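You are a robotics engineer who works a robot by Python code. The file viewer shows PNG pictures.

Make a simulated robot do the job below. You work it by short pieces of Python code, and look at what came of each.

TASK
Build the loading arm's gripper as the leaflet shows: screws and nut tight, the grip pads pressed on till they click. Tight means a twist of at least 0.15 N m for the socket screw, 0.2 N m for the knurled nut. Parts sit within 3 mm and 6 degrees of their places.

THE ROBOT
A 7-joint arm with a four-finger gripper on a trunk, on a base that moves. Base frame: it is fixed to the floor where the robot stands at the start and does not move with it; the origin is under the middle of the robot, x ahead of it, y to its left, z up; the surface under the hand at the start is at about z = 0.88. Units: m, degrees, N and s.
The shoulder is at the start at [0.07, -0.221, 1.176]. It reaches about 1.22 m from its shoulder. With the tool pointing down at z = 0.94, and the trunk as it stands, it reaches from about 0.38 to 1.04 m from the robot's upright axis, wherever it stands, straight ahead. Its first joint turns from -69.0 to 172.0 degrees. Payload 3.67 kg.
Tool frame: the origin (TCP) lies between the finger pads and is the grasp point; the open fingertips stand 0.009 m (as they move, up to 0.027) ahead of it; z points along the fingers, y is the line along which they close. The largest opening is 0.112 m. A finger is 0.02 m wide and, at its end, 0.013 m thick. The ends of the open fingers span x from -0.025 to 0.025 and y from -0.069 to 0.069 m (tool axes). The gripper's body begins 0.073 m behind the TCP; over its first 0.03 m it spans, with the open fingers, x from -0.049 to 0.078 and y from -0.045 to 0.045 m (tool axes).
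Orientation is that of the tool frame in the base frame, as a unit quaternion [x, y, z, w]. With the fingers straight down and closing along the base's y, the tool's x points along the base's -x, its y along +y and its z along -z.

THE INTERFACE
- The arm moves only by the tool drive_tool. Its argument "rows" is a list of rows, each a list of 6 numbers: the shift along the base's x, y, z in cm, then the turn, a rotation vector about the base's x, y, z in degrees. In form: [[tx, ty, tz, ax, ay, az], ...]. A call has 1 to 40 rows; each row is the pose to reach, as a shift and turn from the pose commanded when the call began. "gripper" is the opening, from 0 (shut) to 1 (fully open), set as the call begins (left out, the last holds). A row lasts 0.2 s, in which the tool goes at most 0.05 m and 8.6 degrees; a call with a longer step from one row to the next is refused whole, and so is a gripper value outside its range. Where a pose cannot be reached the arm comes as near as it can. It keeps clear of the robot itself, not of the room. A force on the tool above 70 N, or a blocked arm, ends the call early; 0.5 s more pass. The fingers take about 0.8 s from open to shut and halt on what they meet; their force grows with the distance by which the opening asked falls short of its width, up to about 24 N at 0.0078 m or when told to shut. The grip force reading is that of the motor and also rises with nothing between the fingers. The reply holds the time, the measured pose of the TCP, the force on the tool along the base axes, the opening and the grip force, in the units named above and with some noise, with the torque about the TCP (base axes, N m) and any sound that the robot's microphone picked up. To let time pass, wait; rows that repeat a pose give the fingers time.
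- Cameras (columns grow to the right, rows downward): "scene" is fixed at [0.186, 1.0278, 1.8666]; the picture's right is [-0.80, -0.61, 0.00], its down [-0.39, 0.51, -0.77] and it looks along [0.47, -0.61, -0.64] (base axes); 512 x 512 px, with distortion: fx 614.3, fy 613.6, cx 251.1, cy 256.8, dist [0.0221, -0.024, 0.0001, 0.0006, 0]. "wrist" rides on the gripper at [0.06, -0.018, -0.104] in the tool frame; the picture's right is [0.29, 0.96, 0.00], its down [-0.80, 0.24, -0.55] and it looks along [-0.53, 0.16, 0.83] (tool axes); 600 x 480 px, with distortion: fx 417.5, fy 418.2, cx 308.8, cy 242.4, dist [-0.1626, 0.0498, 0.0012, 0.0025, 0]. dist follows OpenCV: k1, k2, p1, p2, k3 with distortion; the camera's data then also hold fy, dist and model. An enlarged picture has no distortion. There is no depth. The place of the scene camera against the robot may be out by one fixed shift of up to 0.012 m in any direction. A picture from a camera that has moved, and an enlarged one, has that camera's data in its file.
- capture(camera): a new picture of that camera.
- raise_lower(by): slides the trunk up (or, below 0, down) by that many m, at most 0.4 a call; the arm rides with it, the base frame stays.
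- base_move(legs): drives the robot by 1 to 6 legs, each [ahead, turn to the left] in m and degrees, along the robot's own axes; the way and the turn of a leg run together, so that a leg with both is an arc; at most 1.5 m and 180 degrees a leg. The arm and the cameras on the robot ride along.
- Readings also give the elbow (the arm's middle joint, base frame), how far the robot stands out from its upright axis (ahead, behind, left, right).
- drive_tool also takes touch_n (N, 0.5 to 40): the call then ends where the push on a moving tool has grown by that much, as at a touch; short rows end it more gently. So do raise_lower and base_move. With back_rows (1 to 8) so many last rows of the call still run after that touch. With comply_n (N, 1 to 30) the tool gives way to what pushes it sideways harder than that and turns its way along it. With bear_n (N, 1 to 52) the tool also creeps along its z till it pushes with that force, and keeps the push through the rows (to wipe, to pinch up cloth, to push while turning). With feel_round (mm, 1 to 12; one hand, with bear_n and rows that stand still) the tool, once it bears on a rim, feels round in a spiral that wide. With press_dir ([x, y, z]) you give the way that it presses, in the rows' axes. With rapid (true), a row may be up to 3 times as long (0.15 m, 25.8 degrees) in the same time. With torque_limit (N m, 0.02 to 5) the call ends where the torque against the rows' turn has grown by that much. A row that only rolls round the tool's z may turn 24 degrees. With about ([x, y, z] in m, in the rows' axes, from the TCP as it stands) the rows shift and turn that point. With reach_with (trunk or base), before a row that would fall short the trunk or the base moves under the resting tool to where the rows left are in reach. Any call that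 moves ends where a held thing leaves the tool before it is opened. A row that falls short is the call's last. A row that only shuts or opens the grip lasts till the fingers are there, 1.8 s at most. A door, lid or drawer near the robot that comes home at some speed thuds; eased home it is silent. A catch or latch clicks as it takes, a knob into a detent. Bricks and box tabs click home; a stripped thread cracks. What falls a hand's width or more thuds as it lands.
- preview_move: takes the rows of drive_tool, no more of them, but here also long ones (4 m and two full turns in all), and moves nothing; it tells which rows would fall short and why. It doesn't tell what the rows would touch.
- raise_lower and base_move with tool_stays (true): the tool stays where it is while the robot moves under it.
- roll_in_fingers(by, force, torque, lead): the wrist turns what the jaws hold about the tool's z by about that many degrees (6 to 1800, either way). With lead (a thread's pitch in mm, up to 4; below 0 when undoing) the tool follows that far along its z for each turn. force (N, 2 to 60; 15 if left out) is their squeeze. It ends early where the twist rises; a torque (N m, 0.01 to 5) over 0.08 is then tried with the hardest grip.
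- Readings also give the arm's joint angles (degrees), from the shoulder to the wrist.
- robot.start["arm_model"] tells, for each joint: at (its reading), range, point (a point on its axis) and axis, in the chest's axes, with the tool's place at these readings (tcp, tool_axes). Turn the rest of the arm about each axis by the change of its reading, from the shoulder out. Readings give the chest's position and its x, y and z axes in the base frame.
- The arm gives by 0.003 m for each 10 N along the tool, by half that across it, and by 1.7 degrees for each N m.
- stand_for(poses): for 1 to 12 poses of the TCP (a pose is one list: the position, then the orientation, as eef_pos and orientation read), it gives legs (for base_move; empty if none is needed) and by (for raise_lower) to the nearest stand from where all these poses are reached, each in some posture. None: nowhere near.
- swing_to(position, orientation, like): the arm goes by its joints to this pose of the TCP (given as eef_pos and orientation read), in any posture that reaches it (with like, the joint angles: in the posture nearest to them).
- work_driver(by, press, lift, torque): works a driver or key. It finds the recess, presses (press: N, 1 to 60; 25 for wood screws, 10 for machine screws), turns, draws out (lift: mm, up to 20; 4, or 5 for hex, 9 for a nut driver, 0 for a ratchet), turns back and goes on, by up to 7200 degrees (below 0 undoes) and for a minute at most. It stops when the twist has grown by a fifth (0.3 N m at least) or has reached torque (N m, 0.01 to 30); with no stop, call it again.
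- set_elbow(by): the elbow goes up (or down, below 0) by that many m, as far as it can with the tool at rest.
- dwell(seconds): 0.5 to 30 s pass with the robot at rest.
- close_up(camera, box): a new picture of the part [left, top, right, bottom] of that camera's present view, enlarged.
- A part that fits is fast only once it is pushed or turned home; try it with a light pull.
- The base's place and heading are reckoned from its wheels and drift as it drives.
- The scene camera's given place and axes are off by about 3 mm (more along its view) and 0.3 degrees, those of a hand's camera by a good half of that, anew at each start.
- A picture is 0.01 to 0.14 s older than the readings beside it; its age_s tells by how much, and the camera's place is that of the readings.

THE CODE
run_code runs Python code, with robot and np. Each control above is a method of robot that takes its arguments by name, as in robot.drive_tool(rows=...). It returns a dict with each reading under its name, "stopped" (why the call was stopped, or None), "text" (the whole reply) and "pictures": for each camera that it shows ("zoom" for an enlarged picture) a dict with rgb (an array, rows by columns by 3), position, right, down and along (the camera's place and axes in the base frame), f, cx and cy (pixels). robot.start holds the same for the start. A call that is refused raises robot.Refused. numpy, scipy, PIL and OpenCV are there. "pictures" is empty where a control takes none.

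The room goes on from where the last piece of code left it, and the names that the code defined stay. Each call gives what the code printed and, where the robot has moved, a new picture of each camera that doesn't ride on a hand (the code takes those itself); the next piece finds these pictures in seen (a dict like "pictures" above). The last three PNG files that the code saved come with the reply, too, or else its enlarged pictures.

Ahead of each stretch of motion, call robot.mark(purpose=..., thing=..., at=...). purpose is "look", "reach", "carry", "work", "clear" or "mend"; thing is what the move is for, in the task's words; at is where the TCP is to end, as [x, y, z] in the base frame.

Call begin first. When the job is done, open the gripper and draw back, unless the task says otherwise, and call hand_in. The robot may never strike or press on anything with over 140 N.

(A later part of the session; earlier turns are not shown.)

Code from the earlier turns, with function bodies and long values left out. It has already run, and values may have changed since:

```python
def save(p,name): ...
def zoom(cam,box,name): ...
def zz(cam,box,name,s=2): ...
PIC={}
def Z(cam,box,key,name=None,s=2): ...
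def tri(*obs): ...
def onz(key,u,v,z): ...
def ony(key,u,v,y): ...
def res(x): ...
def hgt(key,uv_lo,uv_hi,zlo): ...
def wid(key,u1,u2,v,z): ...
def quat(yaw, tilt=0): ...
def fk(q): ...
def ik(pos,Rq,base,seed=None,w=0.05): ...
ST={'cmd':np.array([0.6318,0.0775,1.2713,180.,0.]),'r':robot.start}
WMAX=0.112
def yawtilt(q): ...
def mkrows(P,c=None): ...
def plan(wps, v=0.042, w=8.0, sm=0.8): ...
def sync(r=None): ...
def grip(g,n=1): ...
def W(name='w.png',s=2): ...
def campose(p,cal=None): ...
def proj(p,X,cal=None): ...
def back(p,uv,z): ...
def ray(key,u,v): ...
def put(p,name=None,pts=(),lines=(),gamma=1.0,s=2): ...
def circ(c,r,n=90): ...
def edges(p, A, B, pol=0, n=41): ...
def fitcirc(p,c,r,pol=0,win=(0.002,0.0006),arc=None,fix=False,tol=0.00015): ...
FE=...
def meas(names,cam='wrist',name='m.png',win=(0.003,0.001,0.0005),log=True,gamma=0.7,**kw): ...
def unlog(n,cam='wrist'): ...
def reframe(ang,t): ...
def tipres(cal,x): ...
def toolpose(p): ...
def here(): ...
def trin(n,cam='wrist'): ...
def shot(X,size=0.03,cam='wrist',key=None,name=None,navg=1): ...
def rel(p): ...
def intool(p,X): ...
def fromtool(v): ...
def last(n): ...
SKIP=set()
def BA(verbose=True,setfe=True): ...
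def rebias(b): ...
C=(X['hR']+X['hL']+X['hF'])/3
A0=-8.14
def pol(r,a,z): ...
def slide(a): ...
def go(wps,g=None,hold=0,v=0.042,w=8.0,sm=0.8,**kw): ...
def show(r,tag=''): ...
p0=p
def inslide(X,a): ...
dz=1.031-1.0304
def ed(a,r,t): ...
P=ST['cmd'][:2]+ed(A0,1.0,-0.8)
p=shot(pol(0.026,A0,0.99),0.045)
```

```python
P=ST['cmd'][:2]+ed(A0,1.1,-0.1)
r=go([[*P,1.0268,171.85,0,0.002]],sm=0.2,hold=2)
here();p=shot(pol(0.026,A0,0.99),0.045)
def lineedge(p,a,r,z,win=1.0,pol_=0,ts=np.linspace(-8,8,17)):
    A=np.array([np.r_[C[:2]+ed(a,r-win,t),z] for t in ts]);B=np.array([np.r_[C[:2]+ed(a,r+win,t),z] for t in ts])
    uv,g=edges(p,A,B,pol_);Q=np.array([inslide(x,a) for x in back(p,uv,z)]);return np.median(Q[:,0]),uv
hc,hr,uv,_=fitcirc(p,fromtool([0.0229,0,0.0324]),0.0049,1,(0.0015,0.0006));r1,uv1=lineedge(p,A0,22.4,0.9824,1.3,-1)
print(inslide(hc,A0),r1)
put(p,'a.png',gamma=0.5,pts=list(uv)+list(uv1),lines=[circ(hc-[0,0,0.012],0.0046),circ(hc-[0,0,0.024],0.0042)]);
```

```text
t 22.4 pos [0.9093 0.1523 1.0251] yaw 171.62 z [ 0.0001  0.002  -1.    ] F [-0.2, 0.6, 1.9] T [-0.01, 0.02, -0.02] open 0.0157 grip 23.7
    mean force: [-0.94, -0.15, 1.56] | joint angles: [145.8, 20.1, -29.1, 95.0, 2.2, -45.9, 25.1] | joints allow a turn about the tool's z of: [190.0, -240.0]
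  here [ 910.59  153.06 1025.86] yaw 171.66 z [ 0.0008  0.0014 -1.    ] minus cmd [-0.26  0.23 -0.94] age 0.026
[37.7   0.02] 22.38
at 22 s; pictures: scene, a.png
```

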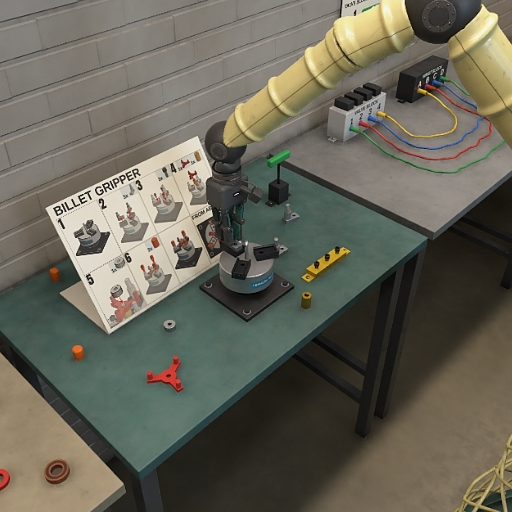

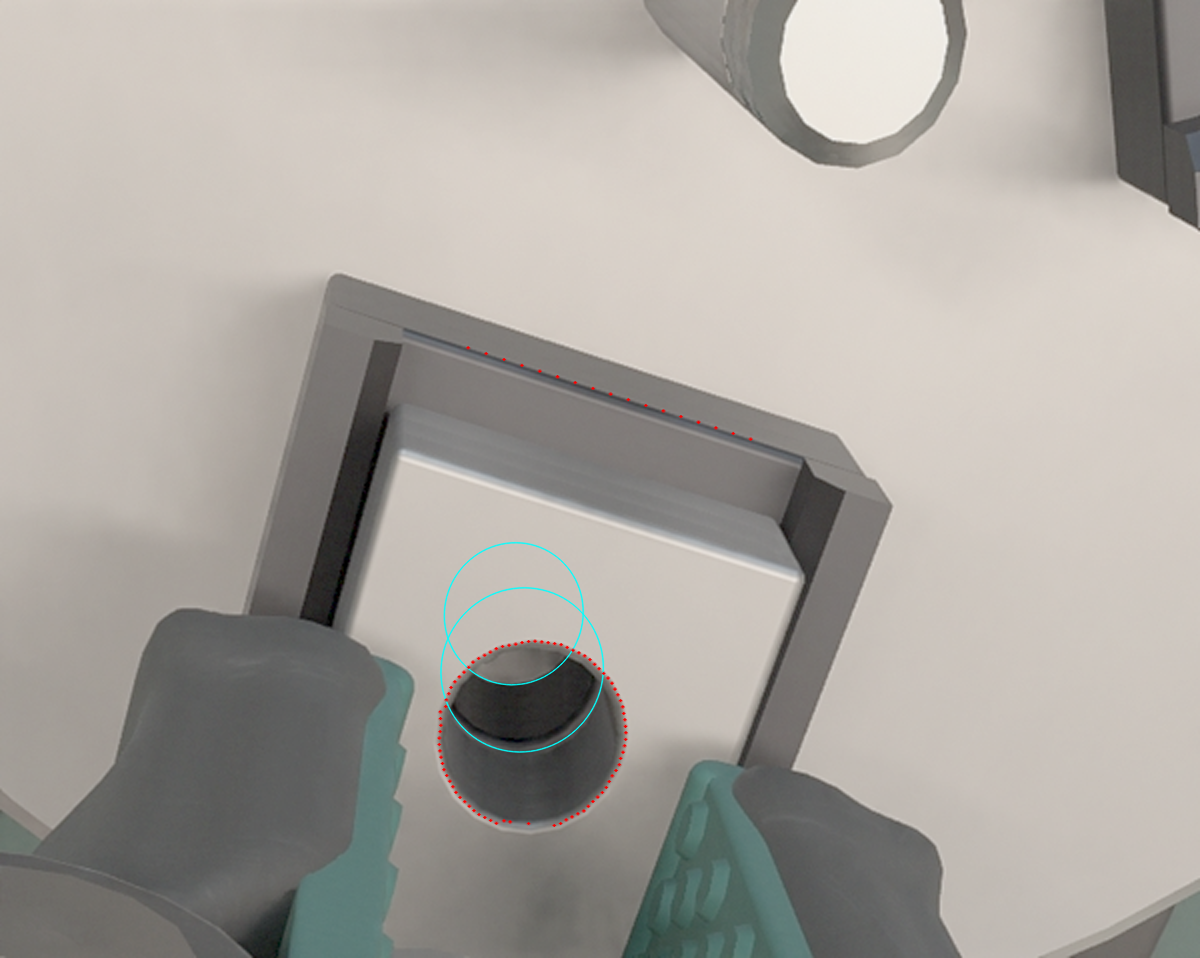

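```python
ST['cmd'][:3]+=[-0.0015,0.0002,-0.0003]
robot.mark(purpose='clear',thing='first finger of the gripper',at=[0.909,0.153,1.08])
grip(0.036)
c=ST['cmd'];B=FE['fBtop'][0]
go([[c[0],c[1],1.082,171.85,0,0.03]])
here()
FE['aF']=[pol(0.035,A0,0.995),0.0049,1];FE['tF']=[pol(0.057,A0,1.039),0.0045,0]
meas(['aF','tF','stud'],name='a.png',win=(0.003,0.001,0.0005))
robot.mark(purpose='reach',thing='second finger of the gripper',at=[B[0],B[1],0.924])
go([[B[0]+0.01,B[1]+0.04,1.06,169,0],[B[0],B[1],0.99,168.43,0],[B[0],B[1],0.924,168.43,0,0.02]],hold=2)
here();W('b.png');meas(['fBtop'],name='c.png')
```

```text
grip t 23.0 pos [0.9099 0.1531 1.0252] yaw 171.62 z [-0.0018  0.0021 -1.    ] F [0.2, -0.4, 0.4] T [0.01, 0.02, 0.0] open 0.0356 grip 0.1
    mean force: [-0.2, 0.4, 0.72] | joint angles: [145.7, 20.2, -29.1, 94.9, 2.2, -45.9, 25.1] | joints allow a turn about the tool's z of: [190.0, -240.0]
 t 24.5 pos [0.908  0.1517 1.0813] yaw 171.62 z [-0.0018  0.0021 -1.    ] F [1.2, 0.7, 0.5] T [-0.04, 0.02, -0.04] open 0.0356 grip 0.0
    joint angles: [149.3, 18.4, -30.4, 93.8, 2.0, -50.8, 25.2] | joints allow a turn about the tool's z of: [190.0, -240.0]
  here [ 910.27  152.09 1082.42] yaw 171.65 z [ 0.0016  0.0029 -1.    ] minus cmd [ 0.92 -0.93  0.42] age 0.015
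aF [887.54 157.38 995.  ] d [1.12 1.05] r 4.92 in 0.96
tF [ 909.21  154.27 1039.  ] d [1.01 1.06] r 4.47 in 0.99
stud [ 852.77  162.   1024.05] d [1.   0.72] r 2.98 in 1.00
 t 27.1 pos [0.8656 0.0204 0.925 ] yaw 168.41 z [ 0.0024  0.0038 -1.    ] F [0.5, 0.0, 1.0] T [-0.03, 0.04, 0.04] open 0.0356 grip 0.1
    mean force: [-0.04, 0.27, 0.25] | joint angles: [147.7, 27.9, -36.4, 107.2, 0.2, -30.9, 20.0] | joints allow a turn about the tool's z of: [200.0, -240.0]
  here [867.4   19.83 926.85] yaw 168.50 z [ 0.0036  0.0034 -1.    ] minus cmd [1.49 0.13 2.85] age 0.039
fBtop [865.37  18.53 935.53] d [-0.53 -1.17] r 4.40 in 0.92
at 27 s; pictures: scene, a.png, b.png, c.png
```

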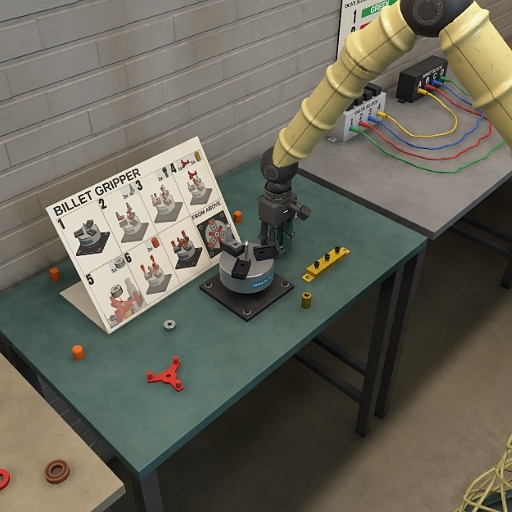

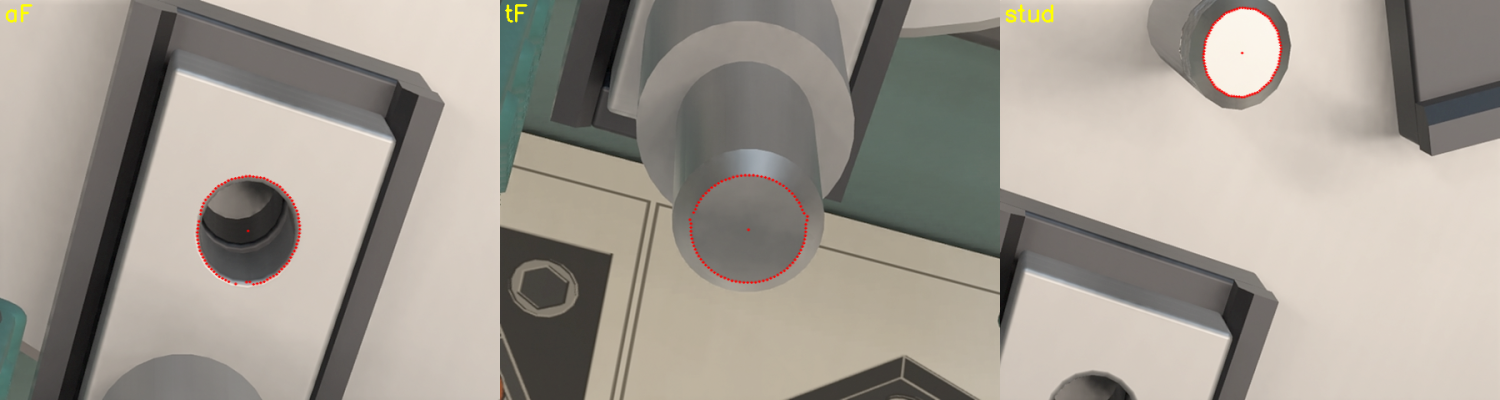

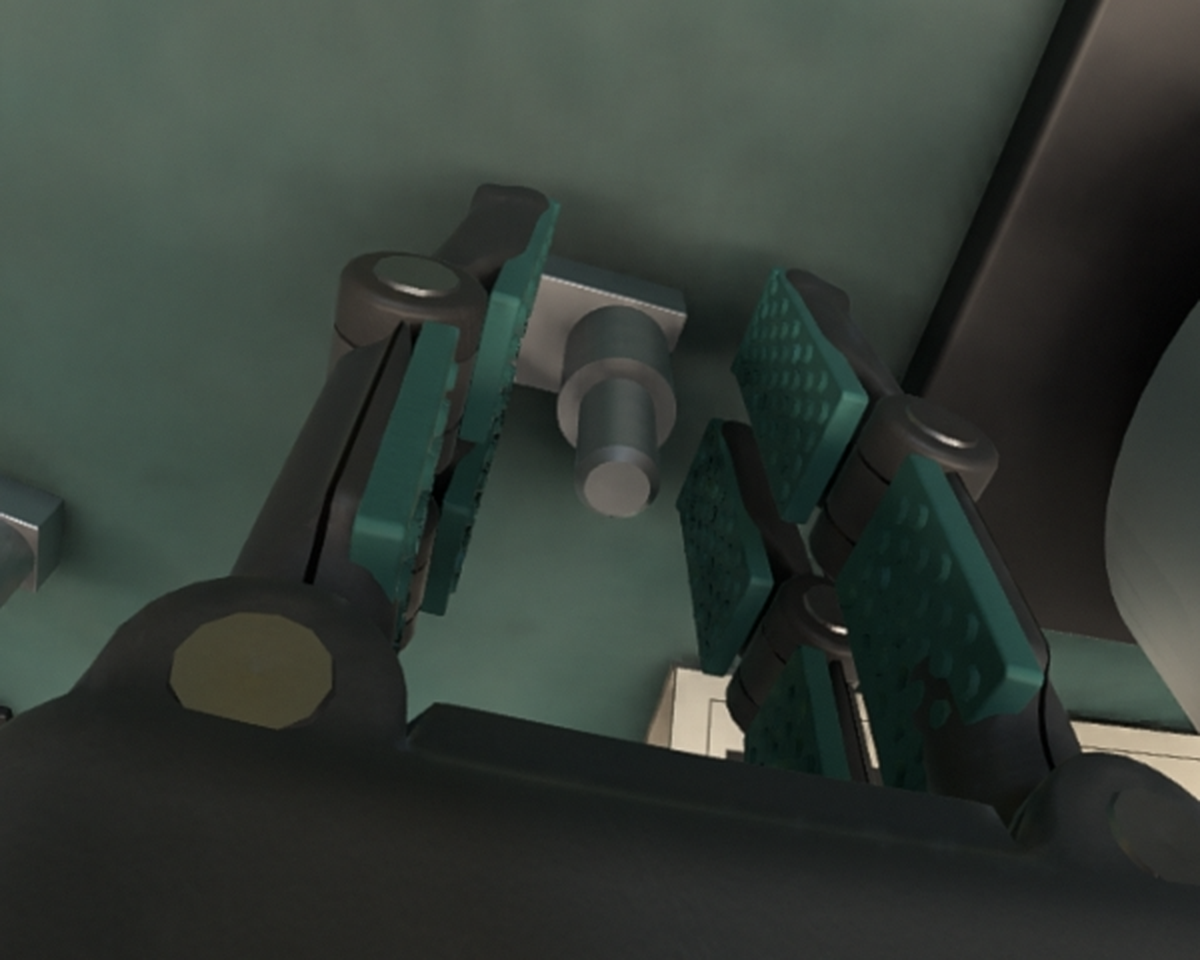

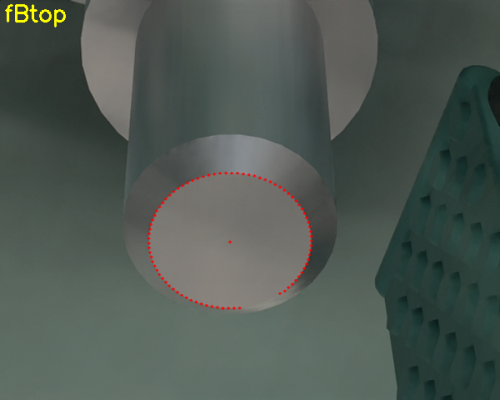

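```python
def byr(n,rt):
    Xh,l=last(n);c,_=campose(l['p']);return c+(Xh-c)*rt/l['r'],l
B2,l=byr('fBtop',0.0045);print(B2*1e3,intool(l['p'],B2)*1e3)
go([[B2[0],B2[1],0.923,168.43,0,0.003]],sm=0.2)
grip(0.0)
here()
FE['h_top'][0]=fromtool([0,0,-0.011]);meas(['h_top'],name='a.png');Xh,l=byr('h_top',0.0045);print(intool(l['p'],Xh)*1e3,intool(l['p'],last('h_top')[0])*1e3)
AR=A0+240;P=pol(0.057,AR,1.042)
robot.mark(purpose='carry',thing='second finger into the right slide',at=[P[0],P[1],1.027])
c=ST['cmd']
go([[c[0],c[1],0.95,168.43,0,0.025],[c[0]-0.01,c[1]+0.01,1.055,250,0],[P[0],P[1],1.062,321.86,0],[*P,321.86,0,0.012]],hold=3)
here();W('b.png');put(shot(pol(0.045,AR,0.995),0.05,cam='scene'),'c.png',gamma=0.6,lines=slide(AR));
```

```text
[866.7835  18.6629 933.4226] [-1.0829 -0.8116 -9.4233]
 t 27.8 pos [0.866  0.0184 0.9235] yaw 168.41 z [ 0.0024  0.0038 -1.    ] F [1.0, 0.5, -0.3] T [-0.01, 0.04, 0.03] open 0.0356 grip 0.0
    joint angles: [147.6, 28.1, -36.4, 107.2, 0.1, -30.8, 19.9] | joints allow a turn about the tool's z of: [200.0, -240.0]
grip t 28.4 pos [0.8668 0.0173 0.9234] yaw 168.41 z [ 0.0004  0.004  -1.    ] F [-0.2, -0.7, -1.3] T [0.02, 0.0, 0.05] open 0.016 grip 23.7
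    mean force: [-0.05, -0.37, 0.16] | joint angles: [147.6, 28.1, -36.4, 107.1, 0.1, -30.9, 19.9] | joints allow a turn about the tool's z of: [200.0, -240.0]
  here [866.76  18.55 924.21] yaw 168.54 z [ 0.0014  0.0042 -1.    ] minus cmd [-0.02 -0.11  1.21] age 0.043
h_top [866.61  18.73 934.  ] d [-0.17  0.06] r 4.47 in 1.00
[ -0.1689   0.1746 -10.4478] [  0.1835   0.0618 -10.9999]
 t 34.1 pos [0.817  0.1166 1.0424] yaw 321.72 z [-0.0025 -0.0012 -1.    ] F [-0.2, -0.7, -0.1] T [0.03, 0.0, 0.02] open 0.016 grip 23.5
    mean force: [-0.04, -0.02, -0.67] | joint angles: [166.4, 39.1, -17.5, 110.1, -42.1, -50.1, -88.8] | joints allow a turn about the tool's z of: [350.0, -90.0]
  here [ 816.28  116.94 1043.98] yaw 321.83 z [-0.0049 -0.0004 -1.    ] minus cmd [-0.29  0.48  1.98] age 0.027
at 34 s; pictures: scene, a.png, b.png, c.png
```

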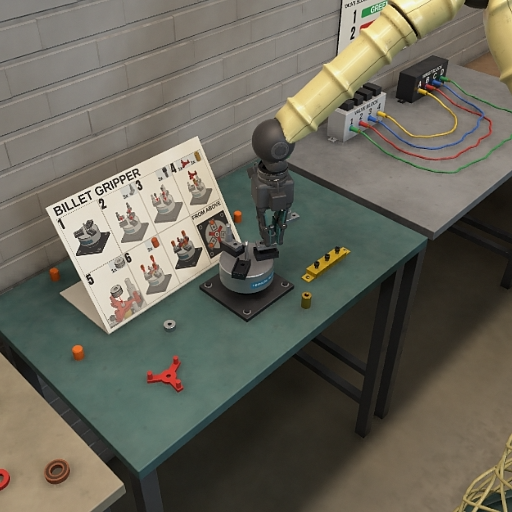

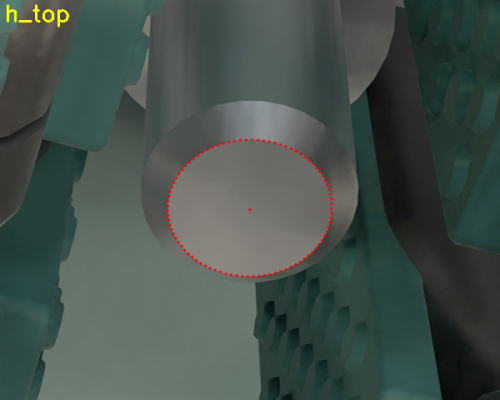

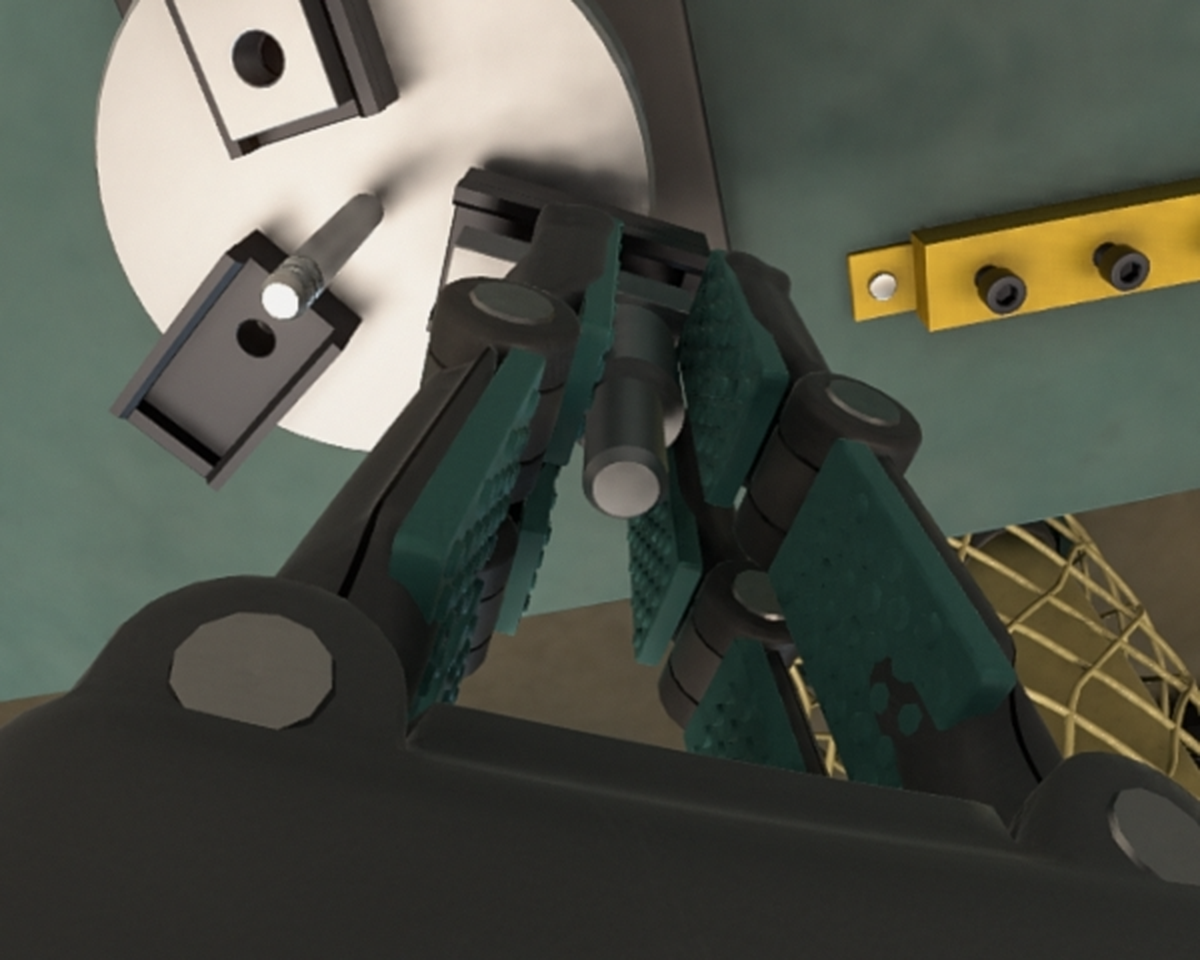

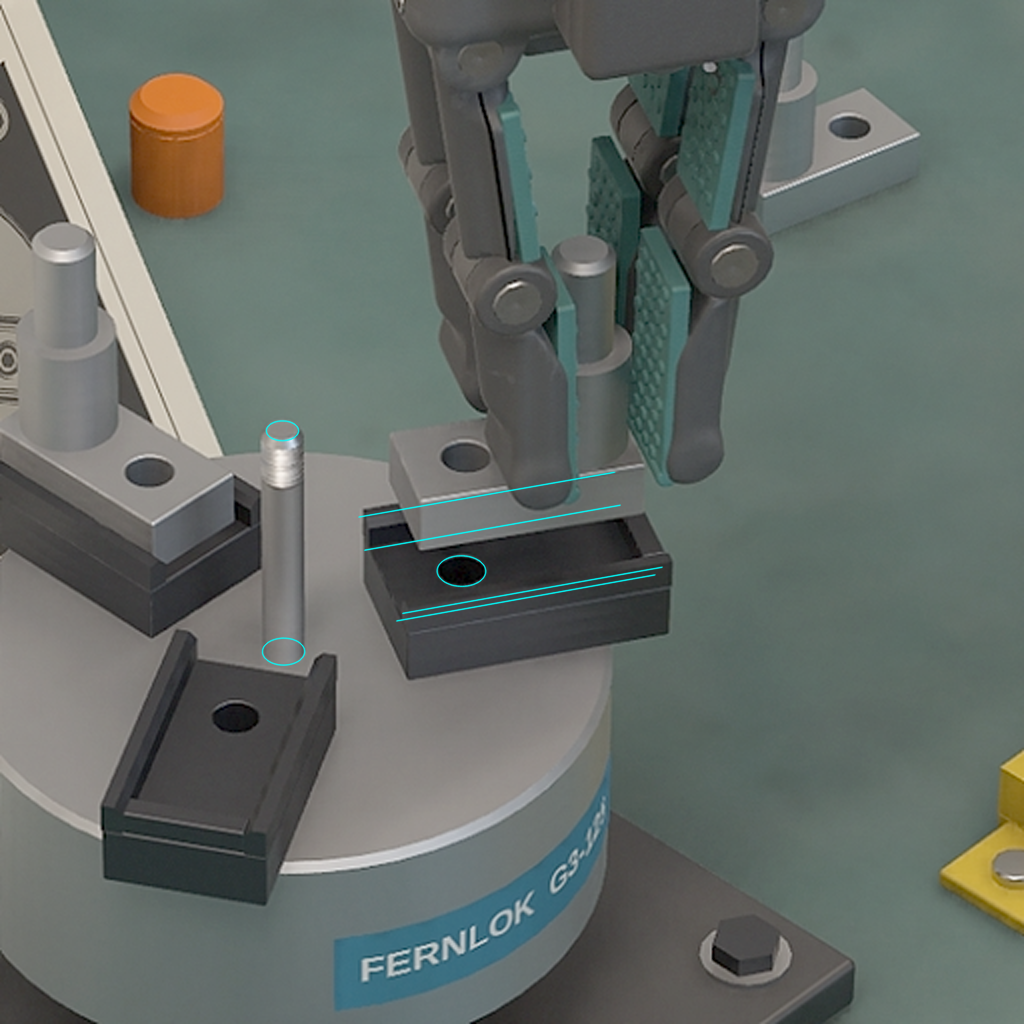

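```python
for n in ('hR','hL','hF'): FE[n][1]=0.0046
meas(['stud','hL','aF','scr2','scr3'],name='a.png',win=(0.002,0.001,0.0005))
meas(['aF','tF'],cam='scene',name='a2.png',win=(0.001,0.0005))
SKIP.add(('fBtop',27.1));X=BA()
FE['h_top'][0]=fromtool([0,0,-0.0107]);meas(['h_top'],name='tmp.png');Xh,l=byr('h_top',0.0045);print(intool(l['p'],Xh)*1e3)
FE['h_hole'][0]=fromtool([0,-0.022,0.0333]);meas(['h_top','h_hole'],cam='scene',name='b.png',win=(0.0015,0.0005))
p=shot(fromtool([0.012,-0.012,0.04]),0.06);put(p,'c.png',gamma=0.6);print(ST['r']['elbow'])
```

```text
stud [ 852.22  161.17 1024.05] d [ 0.44 -0.11] r 2.96 in 1.00
hL [839.15 193.46 983.01] d [ 0.38 -0.25] r 4.65 in 0.92
aF [886.78 156.61 995.  ] d [0.36 0.29] r 4.93 in 0.92
scr2 [745.11 -23.89 911.26] d [0.57 1.16] r 6.25 in 0.86
scr3 [750.75  15.47 911.26] d [0.59 1.  ] r 6.25 in 0.87
aF [886.87 156.64 995.  ] d [0.45 0.31] r 4.62 in 0.99
tF [ 908.6   153.36 1039.  ] d [0.4  0.15] r 4.49 in 0.77
cal [ 0.2508 -0.9519 -1.3761] [0.0258 0.0748 0.0084] true-cmd [-0.0286 -0.41    0.1975]
10.4 [ 0.52  0.4  -0.1 ] [ 0.05  0.02 -0.04]
12.7 [-0.29 -0.13 -1.6 ] [-0.02  0.02  0.02]
13.2 [-0.09 -0.05 -0.  ] [0. 0. 0.]
16.1 [ 0.51 -0.13  0.01] [-0.02 -0.02 -0.01]
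18.4 [-0.26 -0.79  0.21] [ 0.  0. -0.]
24.5 [-0.34 -0.73  0.09] [-0.  0.  0.]
34.1 [ 0.13 -0.41  0.96] [-0.01  0.    0.02]
aF [887.14 156.68 994.78] [0.2, 0.1, 0.3]
fAhole [667.18  18.17 891.1 ] [0.3, 0.1, 0.3]
fAtop [689.12  15.72 935.31] [0.3, 0.7, 0.2]
fBhole [861.75  -2.02 891.11] [0.4, 0.6, 0.1]
fBtop [866.17  19.5  935.29] [0.4, 0.3, 0.3]
fChole [ 916.45 -140.98  891.11] [0.2, 0.1]
fCtop [ 924.31 -120.37  935.32] [0.4, 0.1]
hF [886.74 156.36 982.77] [0.3, 0.1]
hL [839.11 193.82 982.76] [0.4, 0.4, 0.3]
hR [830.48 133.81 982.76] [0.3, 0.1]
nut [910.81 365.88 894.  ] [0.0]
scr1 [738.86 -64.82 911.  ] [0.3, 0.1, 0.1]
scr2 [744.6  -25.18 911.  ] [0.2, 0.0, 0.1]
scr3 [750.29  14.4  911.  ] [0.0, 0.3, 0.3, 0.2, 0.3]
sleeve [708.12 128.12 913.32] [0.6, 0.3]
stud [ 852.26  161.33 1023.91] [0.4, 0.1, 0.2, 0.4]
tF [ 908.83  153.56 1038.98] [0.0, 0.0]
C [852.1088 161.3295 982.7642] [(np.float64(-8.17), np.float64(34.99)), (np.float64(111.81), np.float64(34.99)), (np.float64(-128.17), np.float64(35.0))]
h_top [ 816.55  116.37 1052.7 ] d [-0.03 -0.09] r 4.50 in 1.00
[  0.018    0.1058 -10.7052]
h_top [ 817.63  114.39 1052.7 ] d [ 1.06 -2.06] r 4.50 in 0.80
h_hole [ 831.19  132.03 1008.7 ] d [ 1.03 -1.73] r 4.58 in 1.00
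[0.5639, -0.1779, 1.5517]
at 34 s; pictures: tmp.png, b.png, c.png
```

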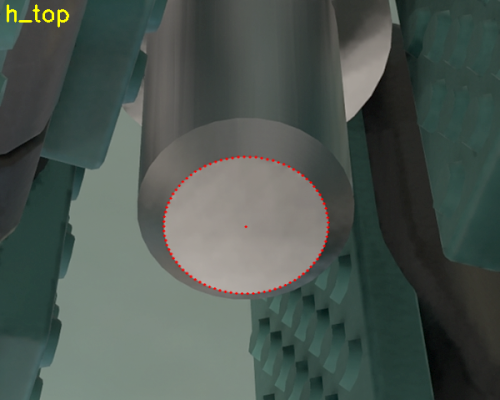

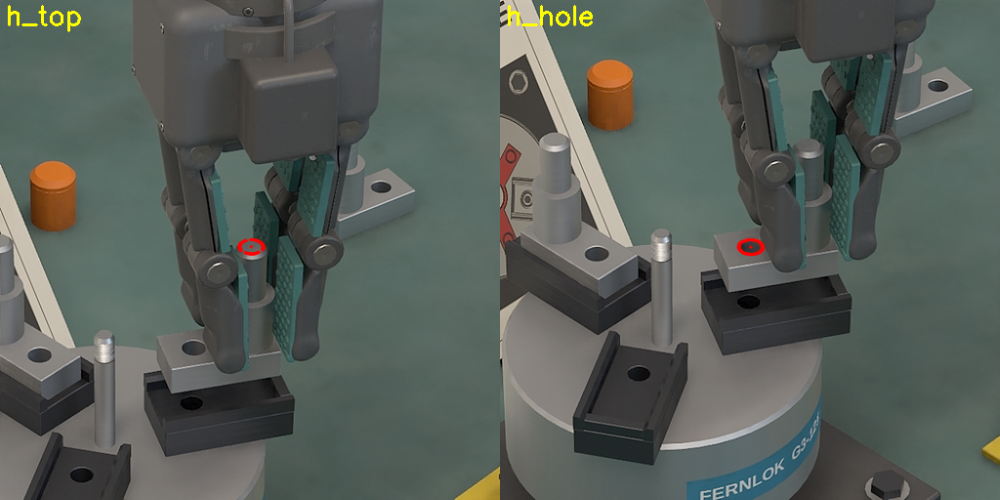

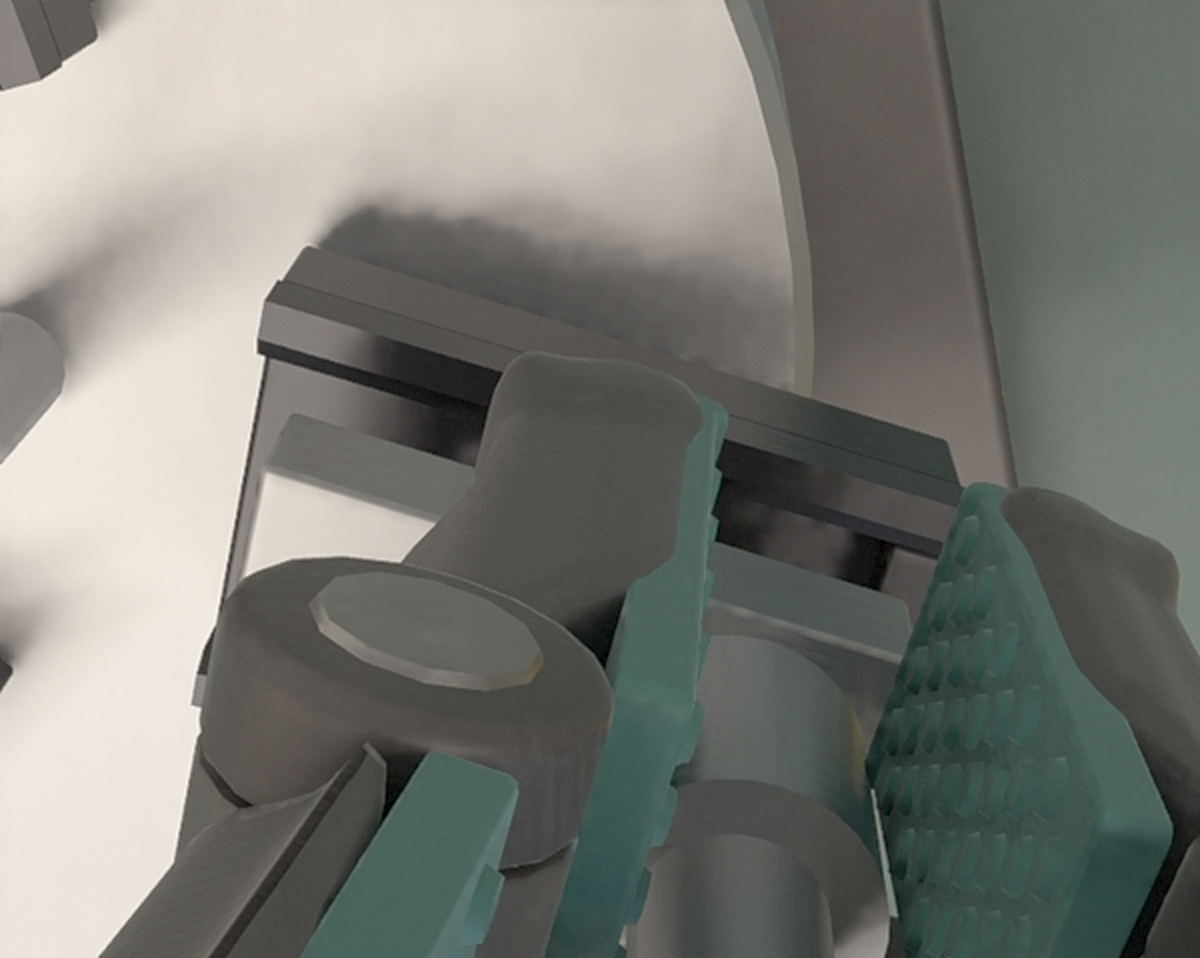

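```python
C=(X['hR']+X['hL']+X['hF'])/3;A0=-8.17;AR=A0+240;AL=A0+120
def hd(a,b): return np.degrees(np.arctan2(*(b-a)[1::-1]))%360
y1=hd(onz(p,298,414,0.9967),onz(p,903,601,0.9967));y2=hd(onz(p,280,281,0.982),onz(p,960,486,0.982));print(y1,y2)
yaw=321.86+np.clip(y2-y1,-1,1)
P=ST['cmd'][:2]+[0.00025,0.00055]
r=go([[*P,1.036,yaw,0,0.004],[*P,1.0265,yaw,0,0.003]],sm=0.3,touch_n=7,hold=3)
here();p=shot(fromtool([0.012,-0.012,0.04]),0.06);put(p,'c.png',gamma=0.6)
FE['aR']=[pol(0.035,AR,0.9948),0.0046,1];meas(['aR'],cam='scene',name='b.png',win=(0.002,0.0005));print(inslide(last('aR')[0],AR))
```

```text
230.89621550382722 231.83146426724946
 t 36.1 pos [0.8174 0.1166 1.0278] yaw 322.55 z [-0.0019  0.0006 -1.    ] F [-0.1, 1.1, 1.6] T [0.0, -0.04, 0.01] open 0.016 grip 23.4
    mean force: [-0.27, 0.35, 1.84] | joint angles: [165.2, 40.1, -17.1, 110.1, -43.4, -49.2, -88.7] | joints allow a turn about the tool's z of: [350.0, -90.0]
  here [ 819.06  117.77 1028.25] yaw 322.76 z [-0.0044 -0.0005 -1.    ] minus cmd [2.24 0.77 1.75] age 0.033
aR [831.4  134.24 994.8 ] d [0.92 0.43] r 4.58 in 0.93
[34.1   0.46]
at 36 s; pictures: scene, c.png, b.png
```

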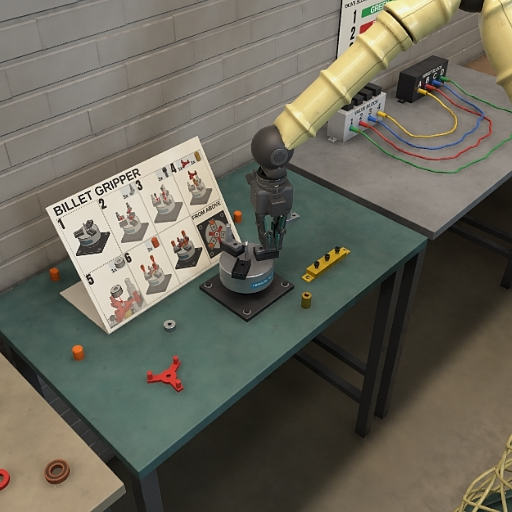

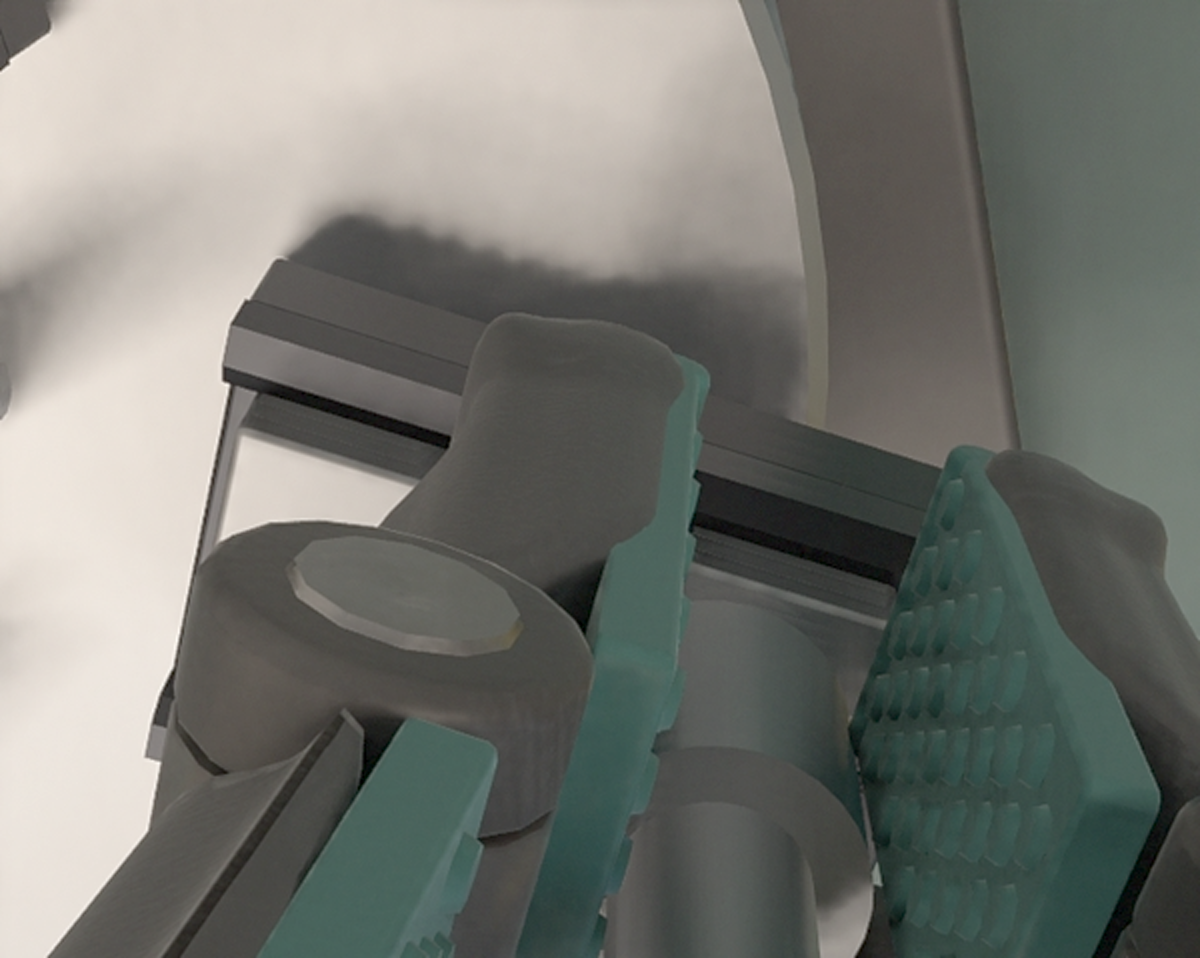

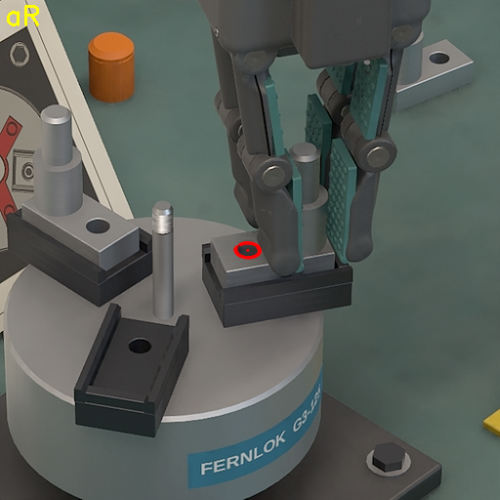

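```python
P=ST['cmd'][:2]+ed(AR,1.0,-0.3)
r=go([[*P,1.0267,yaw,0,0.002]],sm=0.2,hold=2)
meas(['aR'],cam='scene',name='b.png',win=(0.002,0.0005));print(inslide(last('aR')[0],AR));SKIP.add(('aR',36.1))
```

```text
t 37.0 pos [0.8166 0.1164 1.0277] yaw 322.55 z [ 0. -0. -1.] F [2.8, 1.3, 2.4] T [0.01, -0.11, 0.05] open 0.016 grip 23.8
    mean force: [2.61, 1.31, 1.43] | joint angles: [165.4, 40.0, -17.2, 110.4, -43.5, -49.0, -88.5] | joints allow a turn about the tool's z of: [350.0, -90.0]
aR [830.44 133.37 994.8 ] d [-0.04 -0.44] r 4.59 in 1.00
[35.37  0.24]
at 37 s; pictures: scene, b.png
```

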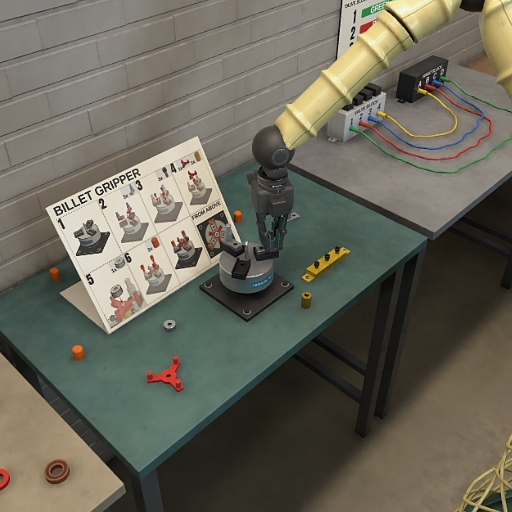

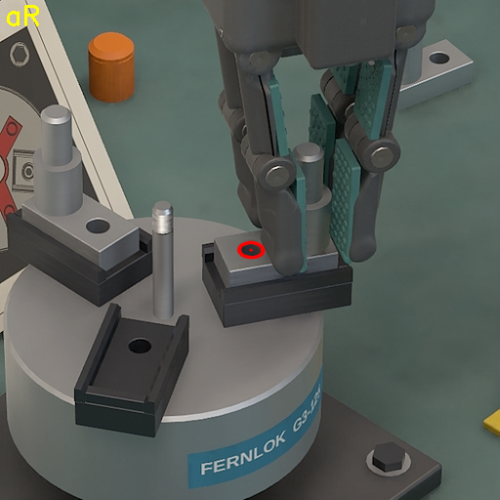

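```python
robot.mark(purpose='clear',thing='second finger of the gripper',at=[0.817,0.116,1.08])
grip(0.036)
ST['cmd'][:3]+=[0.0003,0,0.0008]
c=ST['cmd'];B=FE['fCtop'][0];yC=hd(B,FE['fChole'][0]);print(yC)
robot.mark(purpose='reach',thing='third finger of the gripper',at=[B[0],B[1],0.924])
go([[c[0],c[1],1.088,c[3],0,0.025],[B[0]-0.015,B[1]+0.02,1.06,yC,0],[B[0],B[1],0.99,yC,0],[B[0],B[1],0.924,yC,0,0.02]],hold=2)
here();W('b.png');meas(['fCtop','fChole'],name='c.png');B2,l=byr('fCtop',0.0045);print(B2*1e3,intool(l['p'],B2)*1e3)
FE['tR']=[pol(0.057,AR,1.039),0.0045,0];SKIP.add(('aR',37.0))
meas(['aR','tR'],cam='scene',name='a.png',win=(0.001,0.0005));print(inslide(last('aR')[0],AR))
```

```text
grip t 37.7 pos [0.8166 0.1151 1.0264] yaw 322.55 z [-0.0019  0.0006 -1.    ] F [-0.2, 0.4, -1.0] T [-0.03, 0.02, -0.01] open 0.0357 grip 0.1
    mean force: [0.45, 0.7, 0.71] | joint angles: [165.4, 40.0, -17.3, 110.5, -43.6, -48.8, -88.5] | joints allow a turn about the tool's z of: [350.0, -90.0]
249.11066280459113
 t 42.2 pos [ 0.9235 -0.1203  0.9217] yaw 249.06 z [-0.0023  0.0033 -1.    ] F [-0.3, 0.1, 0.4] T [0.02, 0.02, 0.01] open 0.0357 grip 0.1
    mean force: [0.33, 0.35, -0.41] | joint angles: [152.1, 37.6, -46.3, 99.0, -3.0, -35.6, -70.4] | joints allow a turn about the tool's z of: [290.0, -130.0]
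  here [ 923.87 -121.03  921.68] yaw 249.33 z [-0.0007  0.0029 -1.    ] minus cmd [-0.44 -0.66 -2.32] age 0.017
fCtop [ 925.53 -120.31  935.32] d [1.22 0.06] r 4.58 in 1.00
fChole [ 917.48 -141.44  891.11] d [ 1.03 -0.47] r 5.00 in 1.00
[ 925.4546 -121.4073  936.9328] [  0.5415  -1.4111 -12.9364]
aR [830.35 133.44 994.8 ] d [-0.12 -0.38] r 4.62 in 1.00
tR [ 816.96  116.01 1039.  ] d [ 0.08 -0.5 ] r 4.49 in 0.88
[35.37  0.14]
at 42 s; pictures: scene, b.png, c.png, a.png
```

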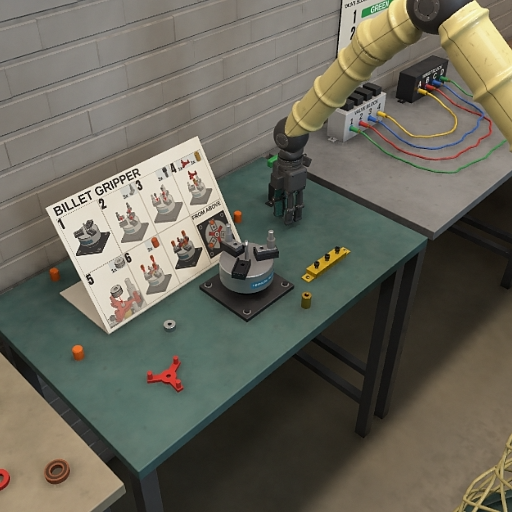

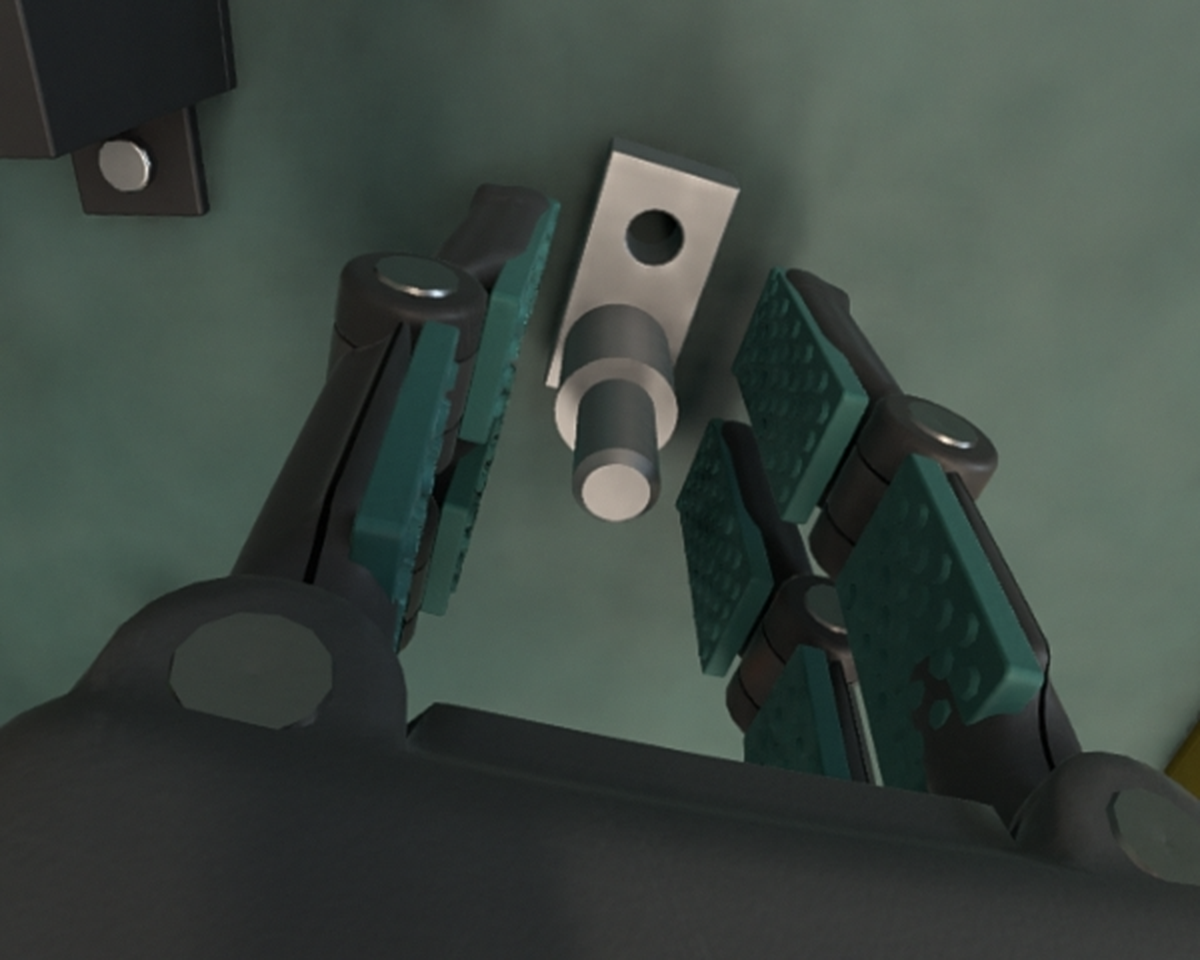

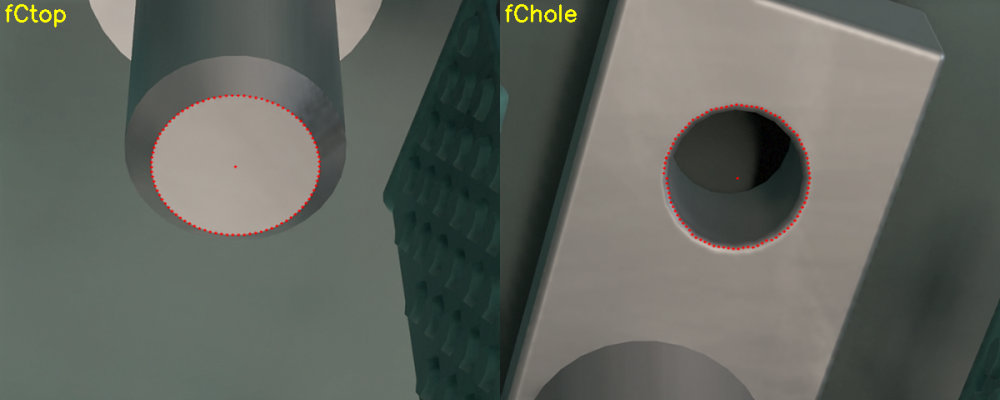

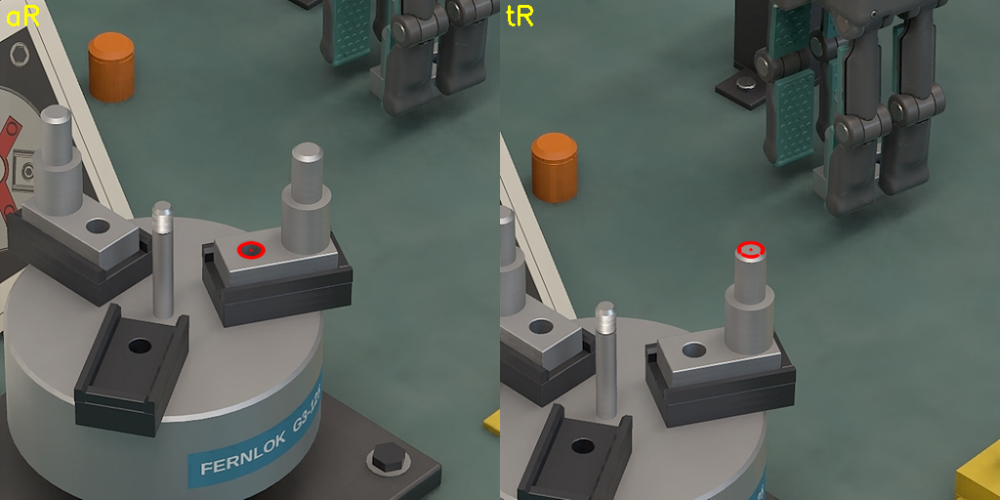

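```python
go([[B2[0],B2[1],0.925,yC,0,0.003]],sm=0.2)
grip(0.0)
P=pol(0.057,AL,1.041)
robot.mark(purpose='carry',thing='third finger into the left slide',at=[P[0],P[1],1.027])
c=ST['cmd']
go([[c[0],c[1],0.955,yC,0,0.025],[0.87,0.05,1.11,275,0],[P[0],P[1],1.11,AL+180,0],[*P,AL+180,0,0.018]],hold=3)
here();W('a.png')
FE['h_hole'][0]=fromtool([0.022,0,0.032]);FE['h_top'][0]=fromtool([0,0,-0.012]);FE['h_hole'][1]=0.0049
meas(['h_hole','h_top','stud'],name='b.png',win=(0.002,0.0008,0.0005))
Xh,l=byr('h_top',0.0045);print(intool(l['p'],Xh)*1e3,intool(l['p'],last('h_hole')[0])*1e3)
p=shot(pol(0.026,AL,0.99),0.045);put(p,'c.png',lines=slide(AL),gamma=0.6);
```

```text
t 42.7 pos [ 0.9235 -0.1205  0.9225] yaw 249.06 z [-0.0023  0.0033 -1.    ] F [-0.2, -0.5, -1.3] T [0.01, -0.01, -0.05] open 0.0357 grip 0.0
    joint angles: [152.1, 37.5, -46.4, 98.9, -3.0, -35.8, -70.4] | joints allow a turn about the tool's z of: [290.0, -130.0]
grip t 43.5 pos [ 0.9235 -0.1209  0.9227] yaw 249.06 z [-0.0023  0.0033 -1.    ] F [-0.3, -0.2, 0.2] T [0.04, -0.02, -0.02] open 0.0154 grip 24.3
    mean force: [0.15, -0.16, -0.37] | joint angles: [152.2, 37.6, -46.4, 98.8, -3.0, -35.9, -70.4] | joints allow a turn about the tool's z of: [290.0, -130.0]
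 t 47.8 pos [0.8306 0.2134 1.0408] yaw 291.51 z [-0.0062 -0.0055 -1.    ] F [-0.6, -0.3, -1.1] T [0.03, -0.02, 0.02] open 0.0154 grip 23.7
    mean force: [-0.01, -0.31, -0.68] | joint angles: [150.7, 18.6, -20.5, 102.6, -7.5, -44.1, -79.8] | joints allow a turn about the tool's z of: [310.0, -130.0]
  here [ 831.54  213.85 1041.7 ] yaw 291.55 z [-0.0057 -0.0026 -1.    ] minus cmd [ 0.63 -0.39  0.7 ] age 0.034
h_hole [ 838.83  193.47 1009.  ] d [-0.27 -0.35] r 4.91 in 0.74
h_top [ 831.2   214.04 1053.  ] d [ 0.29 -0.21] r 4.48 in 1.00
stud [ 852.56  161.9  1023.91] d [0.3  0.58] r 2.99 in 1.00
[  0.0679  -0.0508 -11.6237] [22.1926  0.1271 32.0273]
at 48 s; pictures: scene, a.png, b.png, c.png
```

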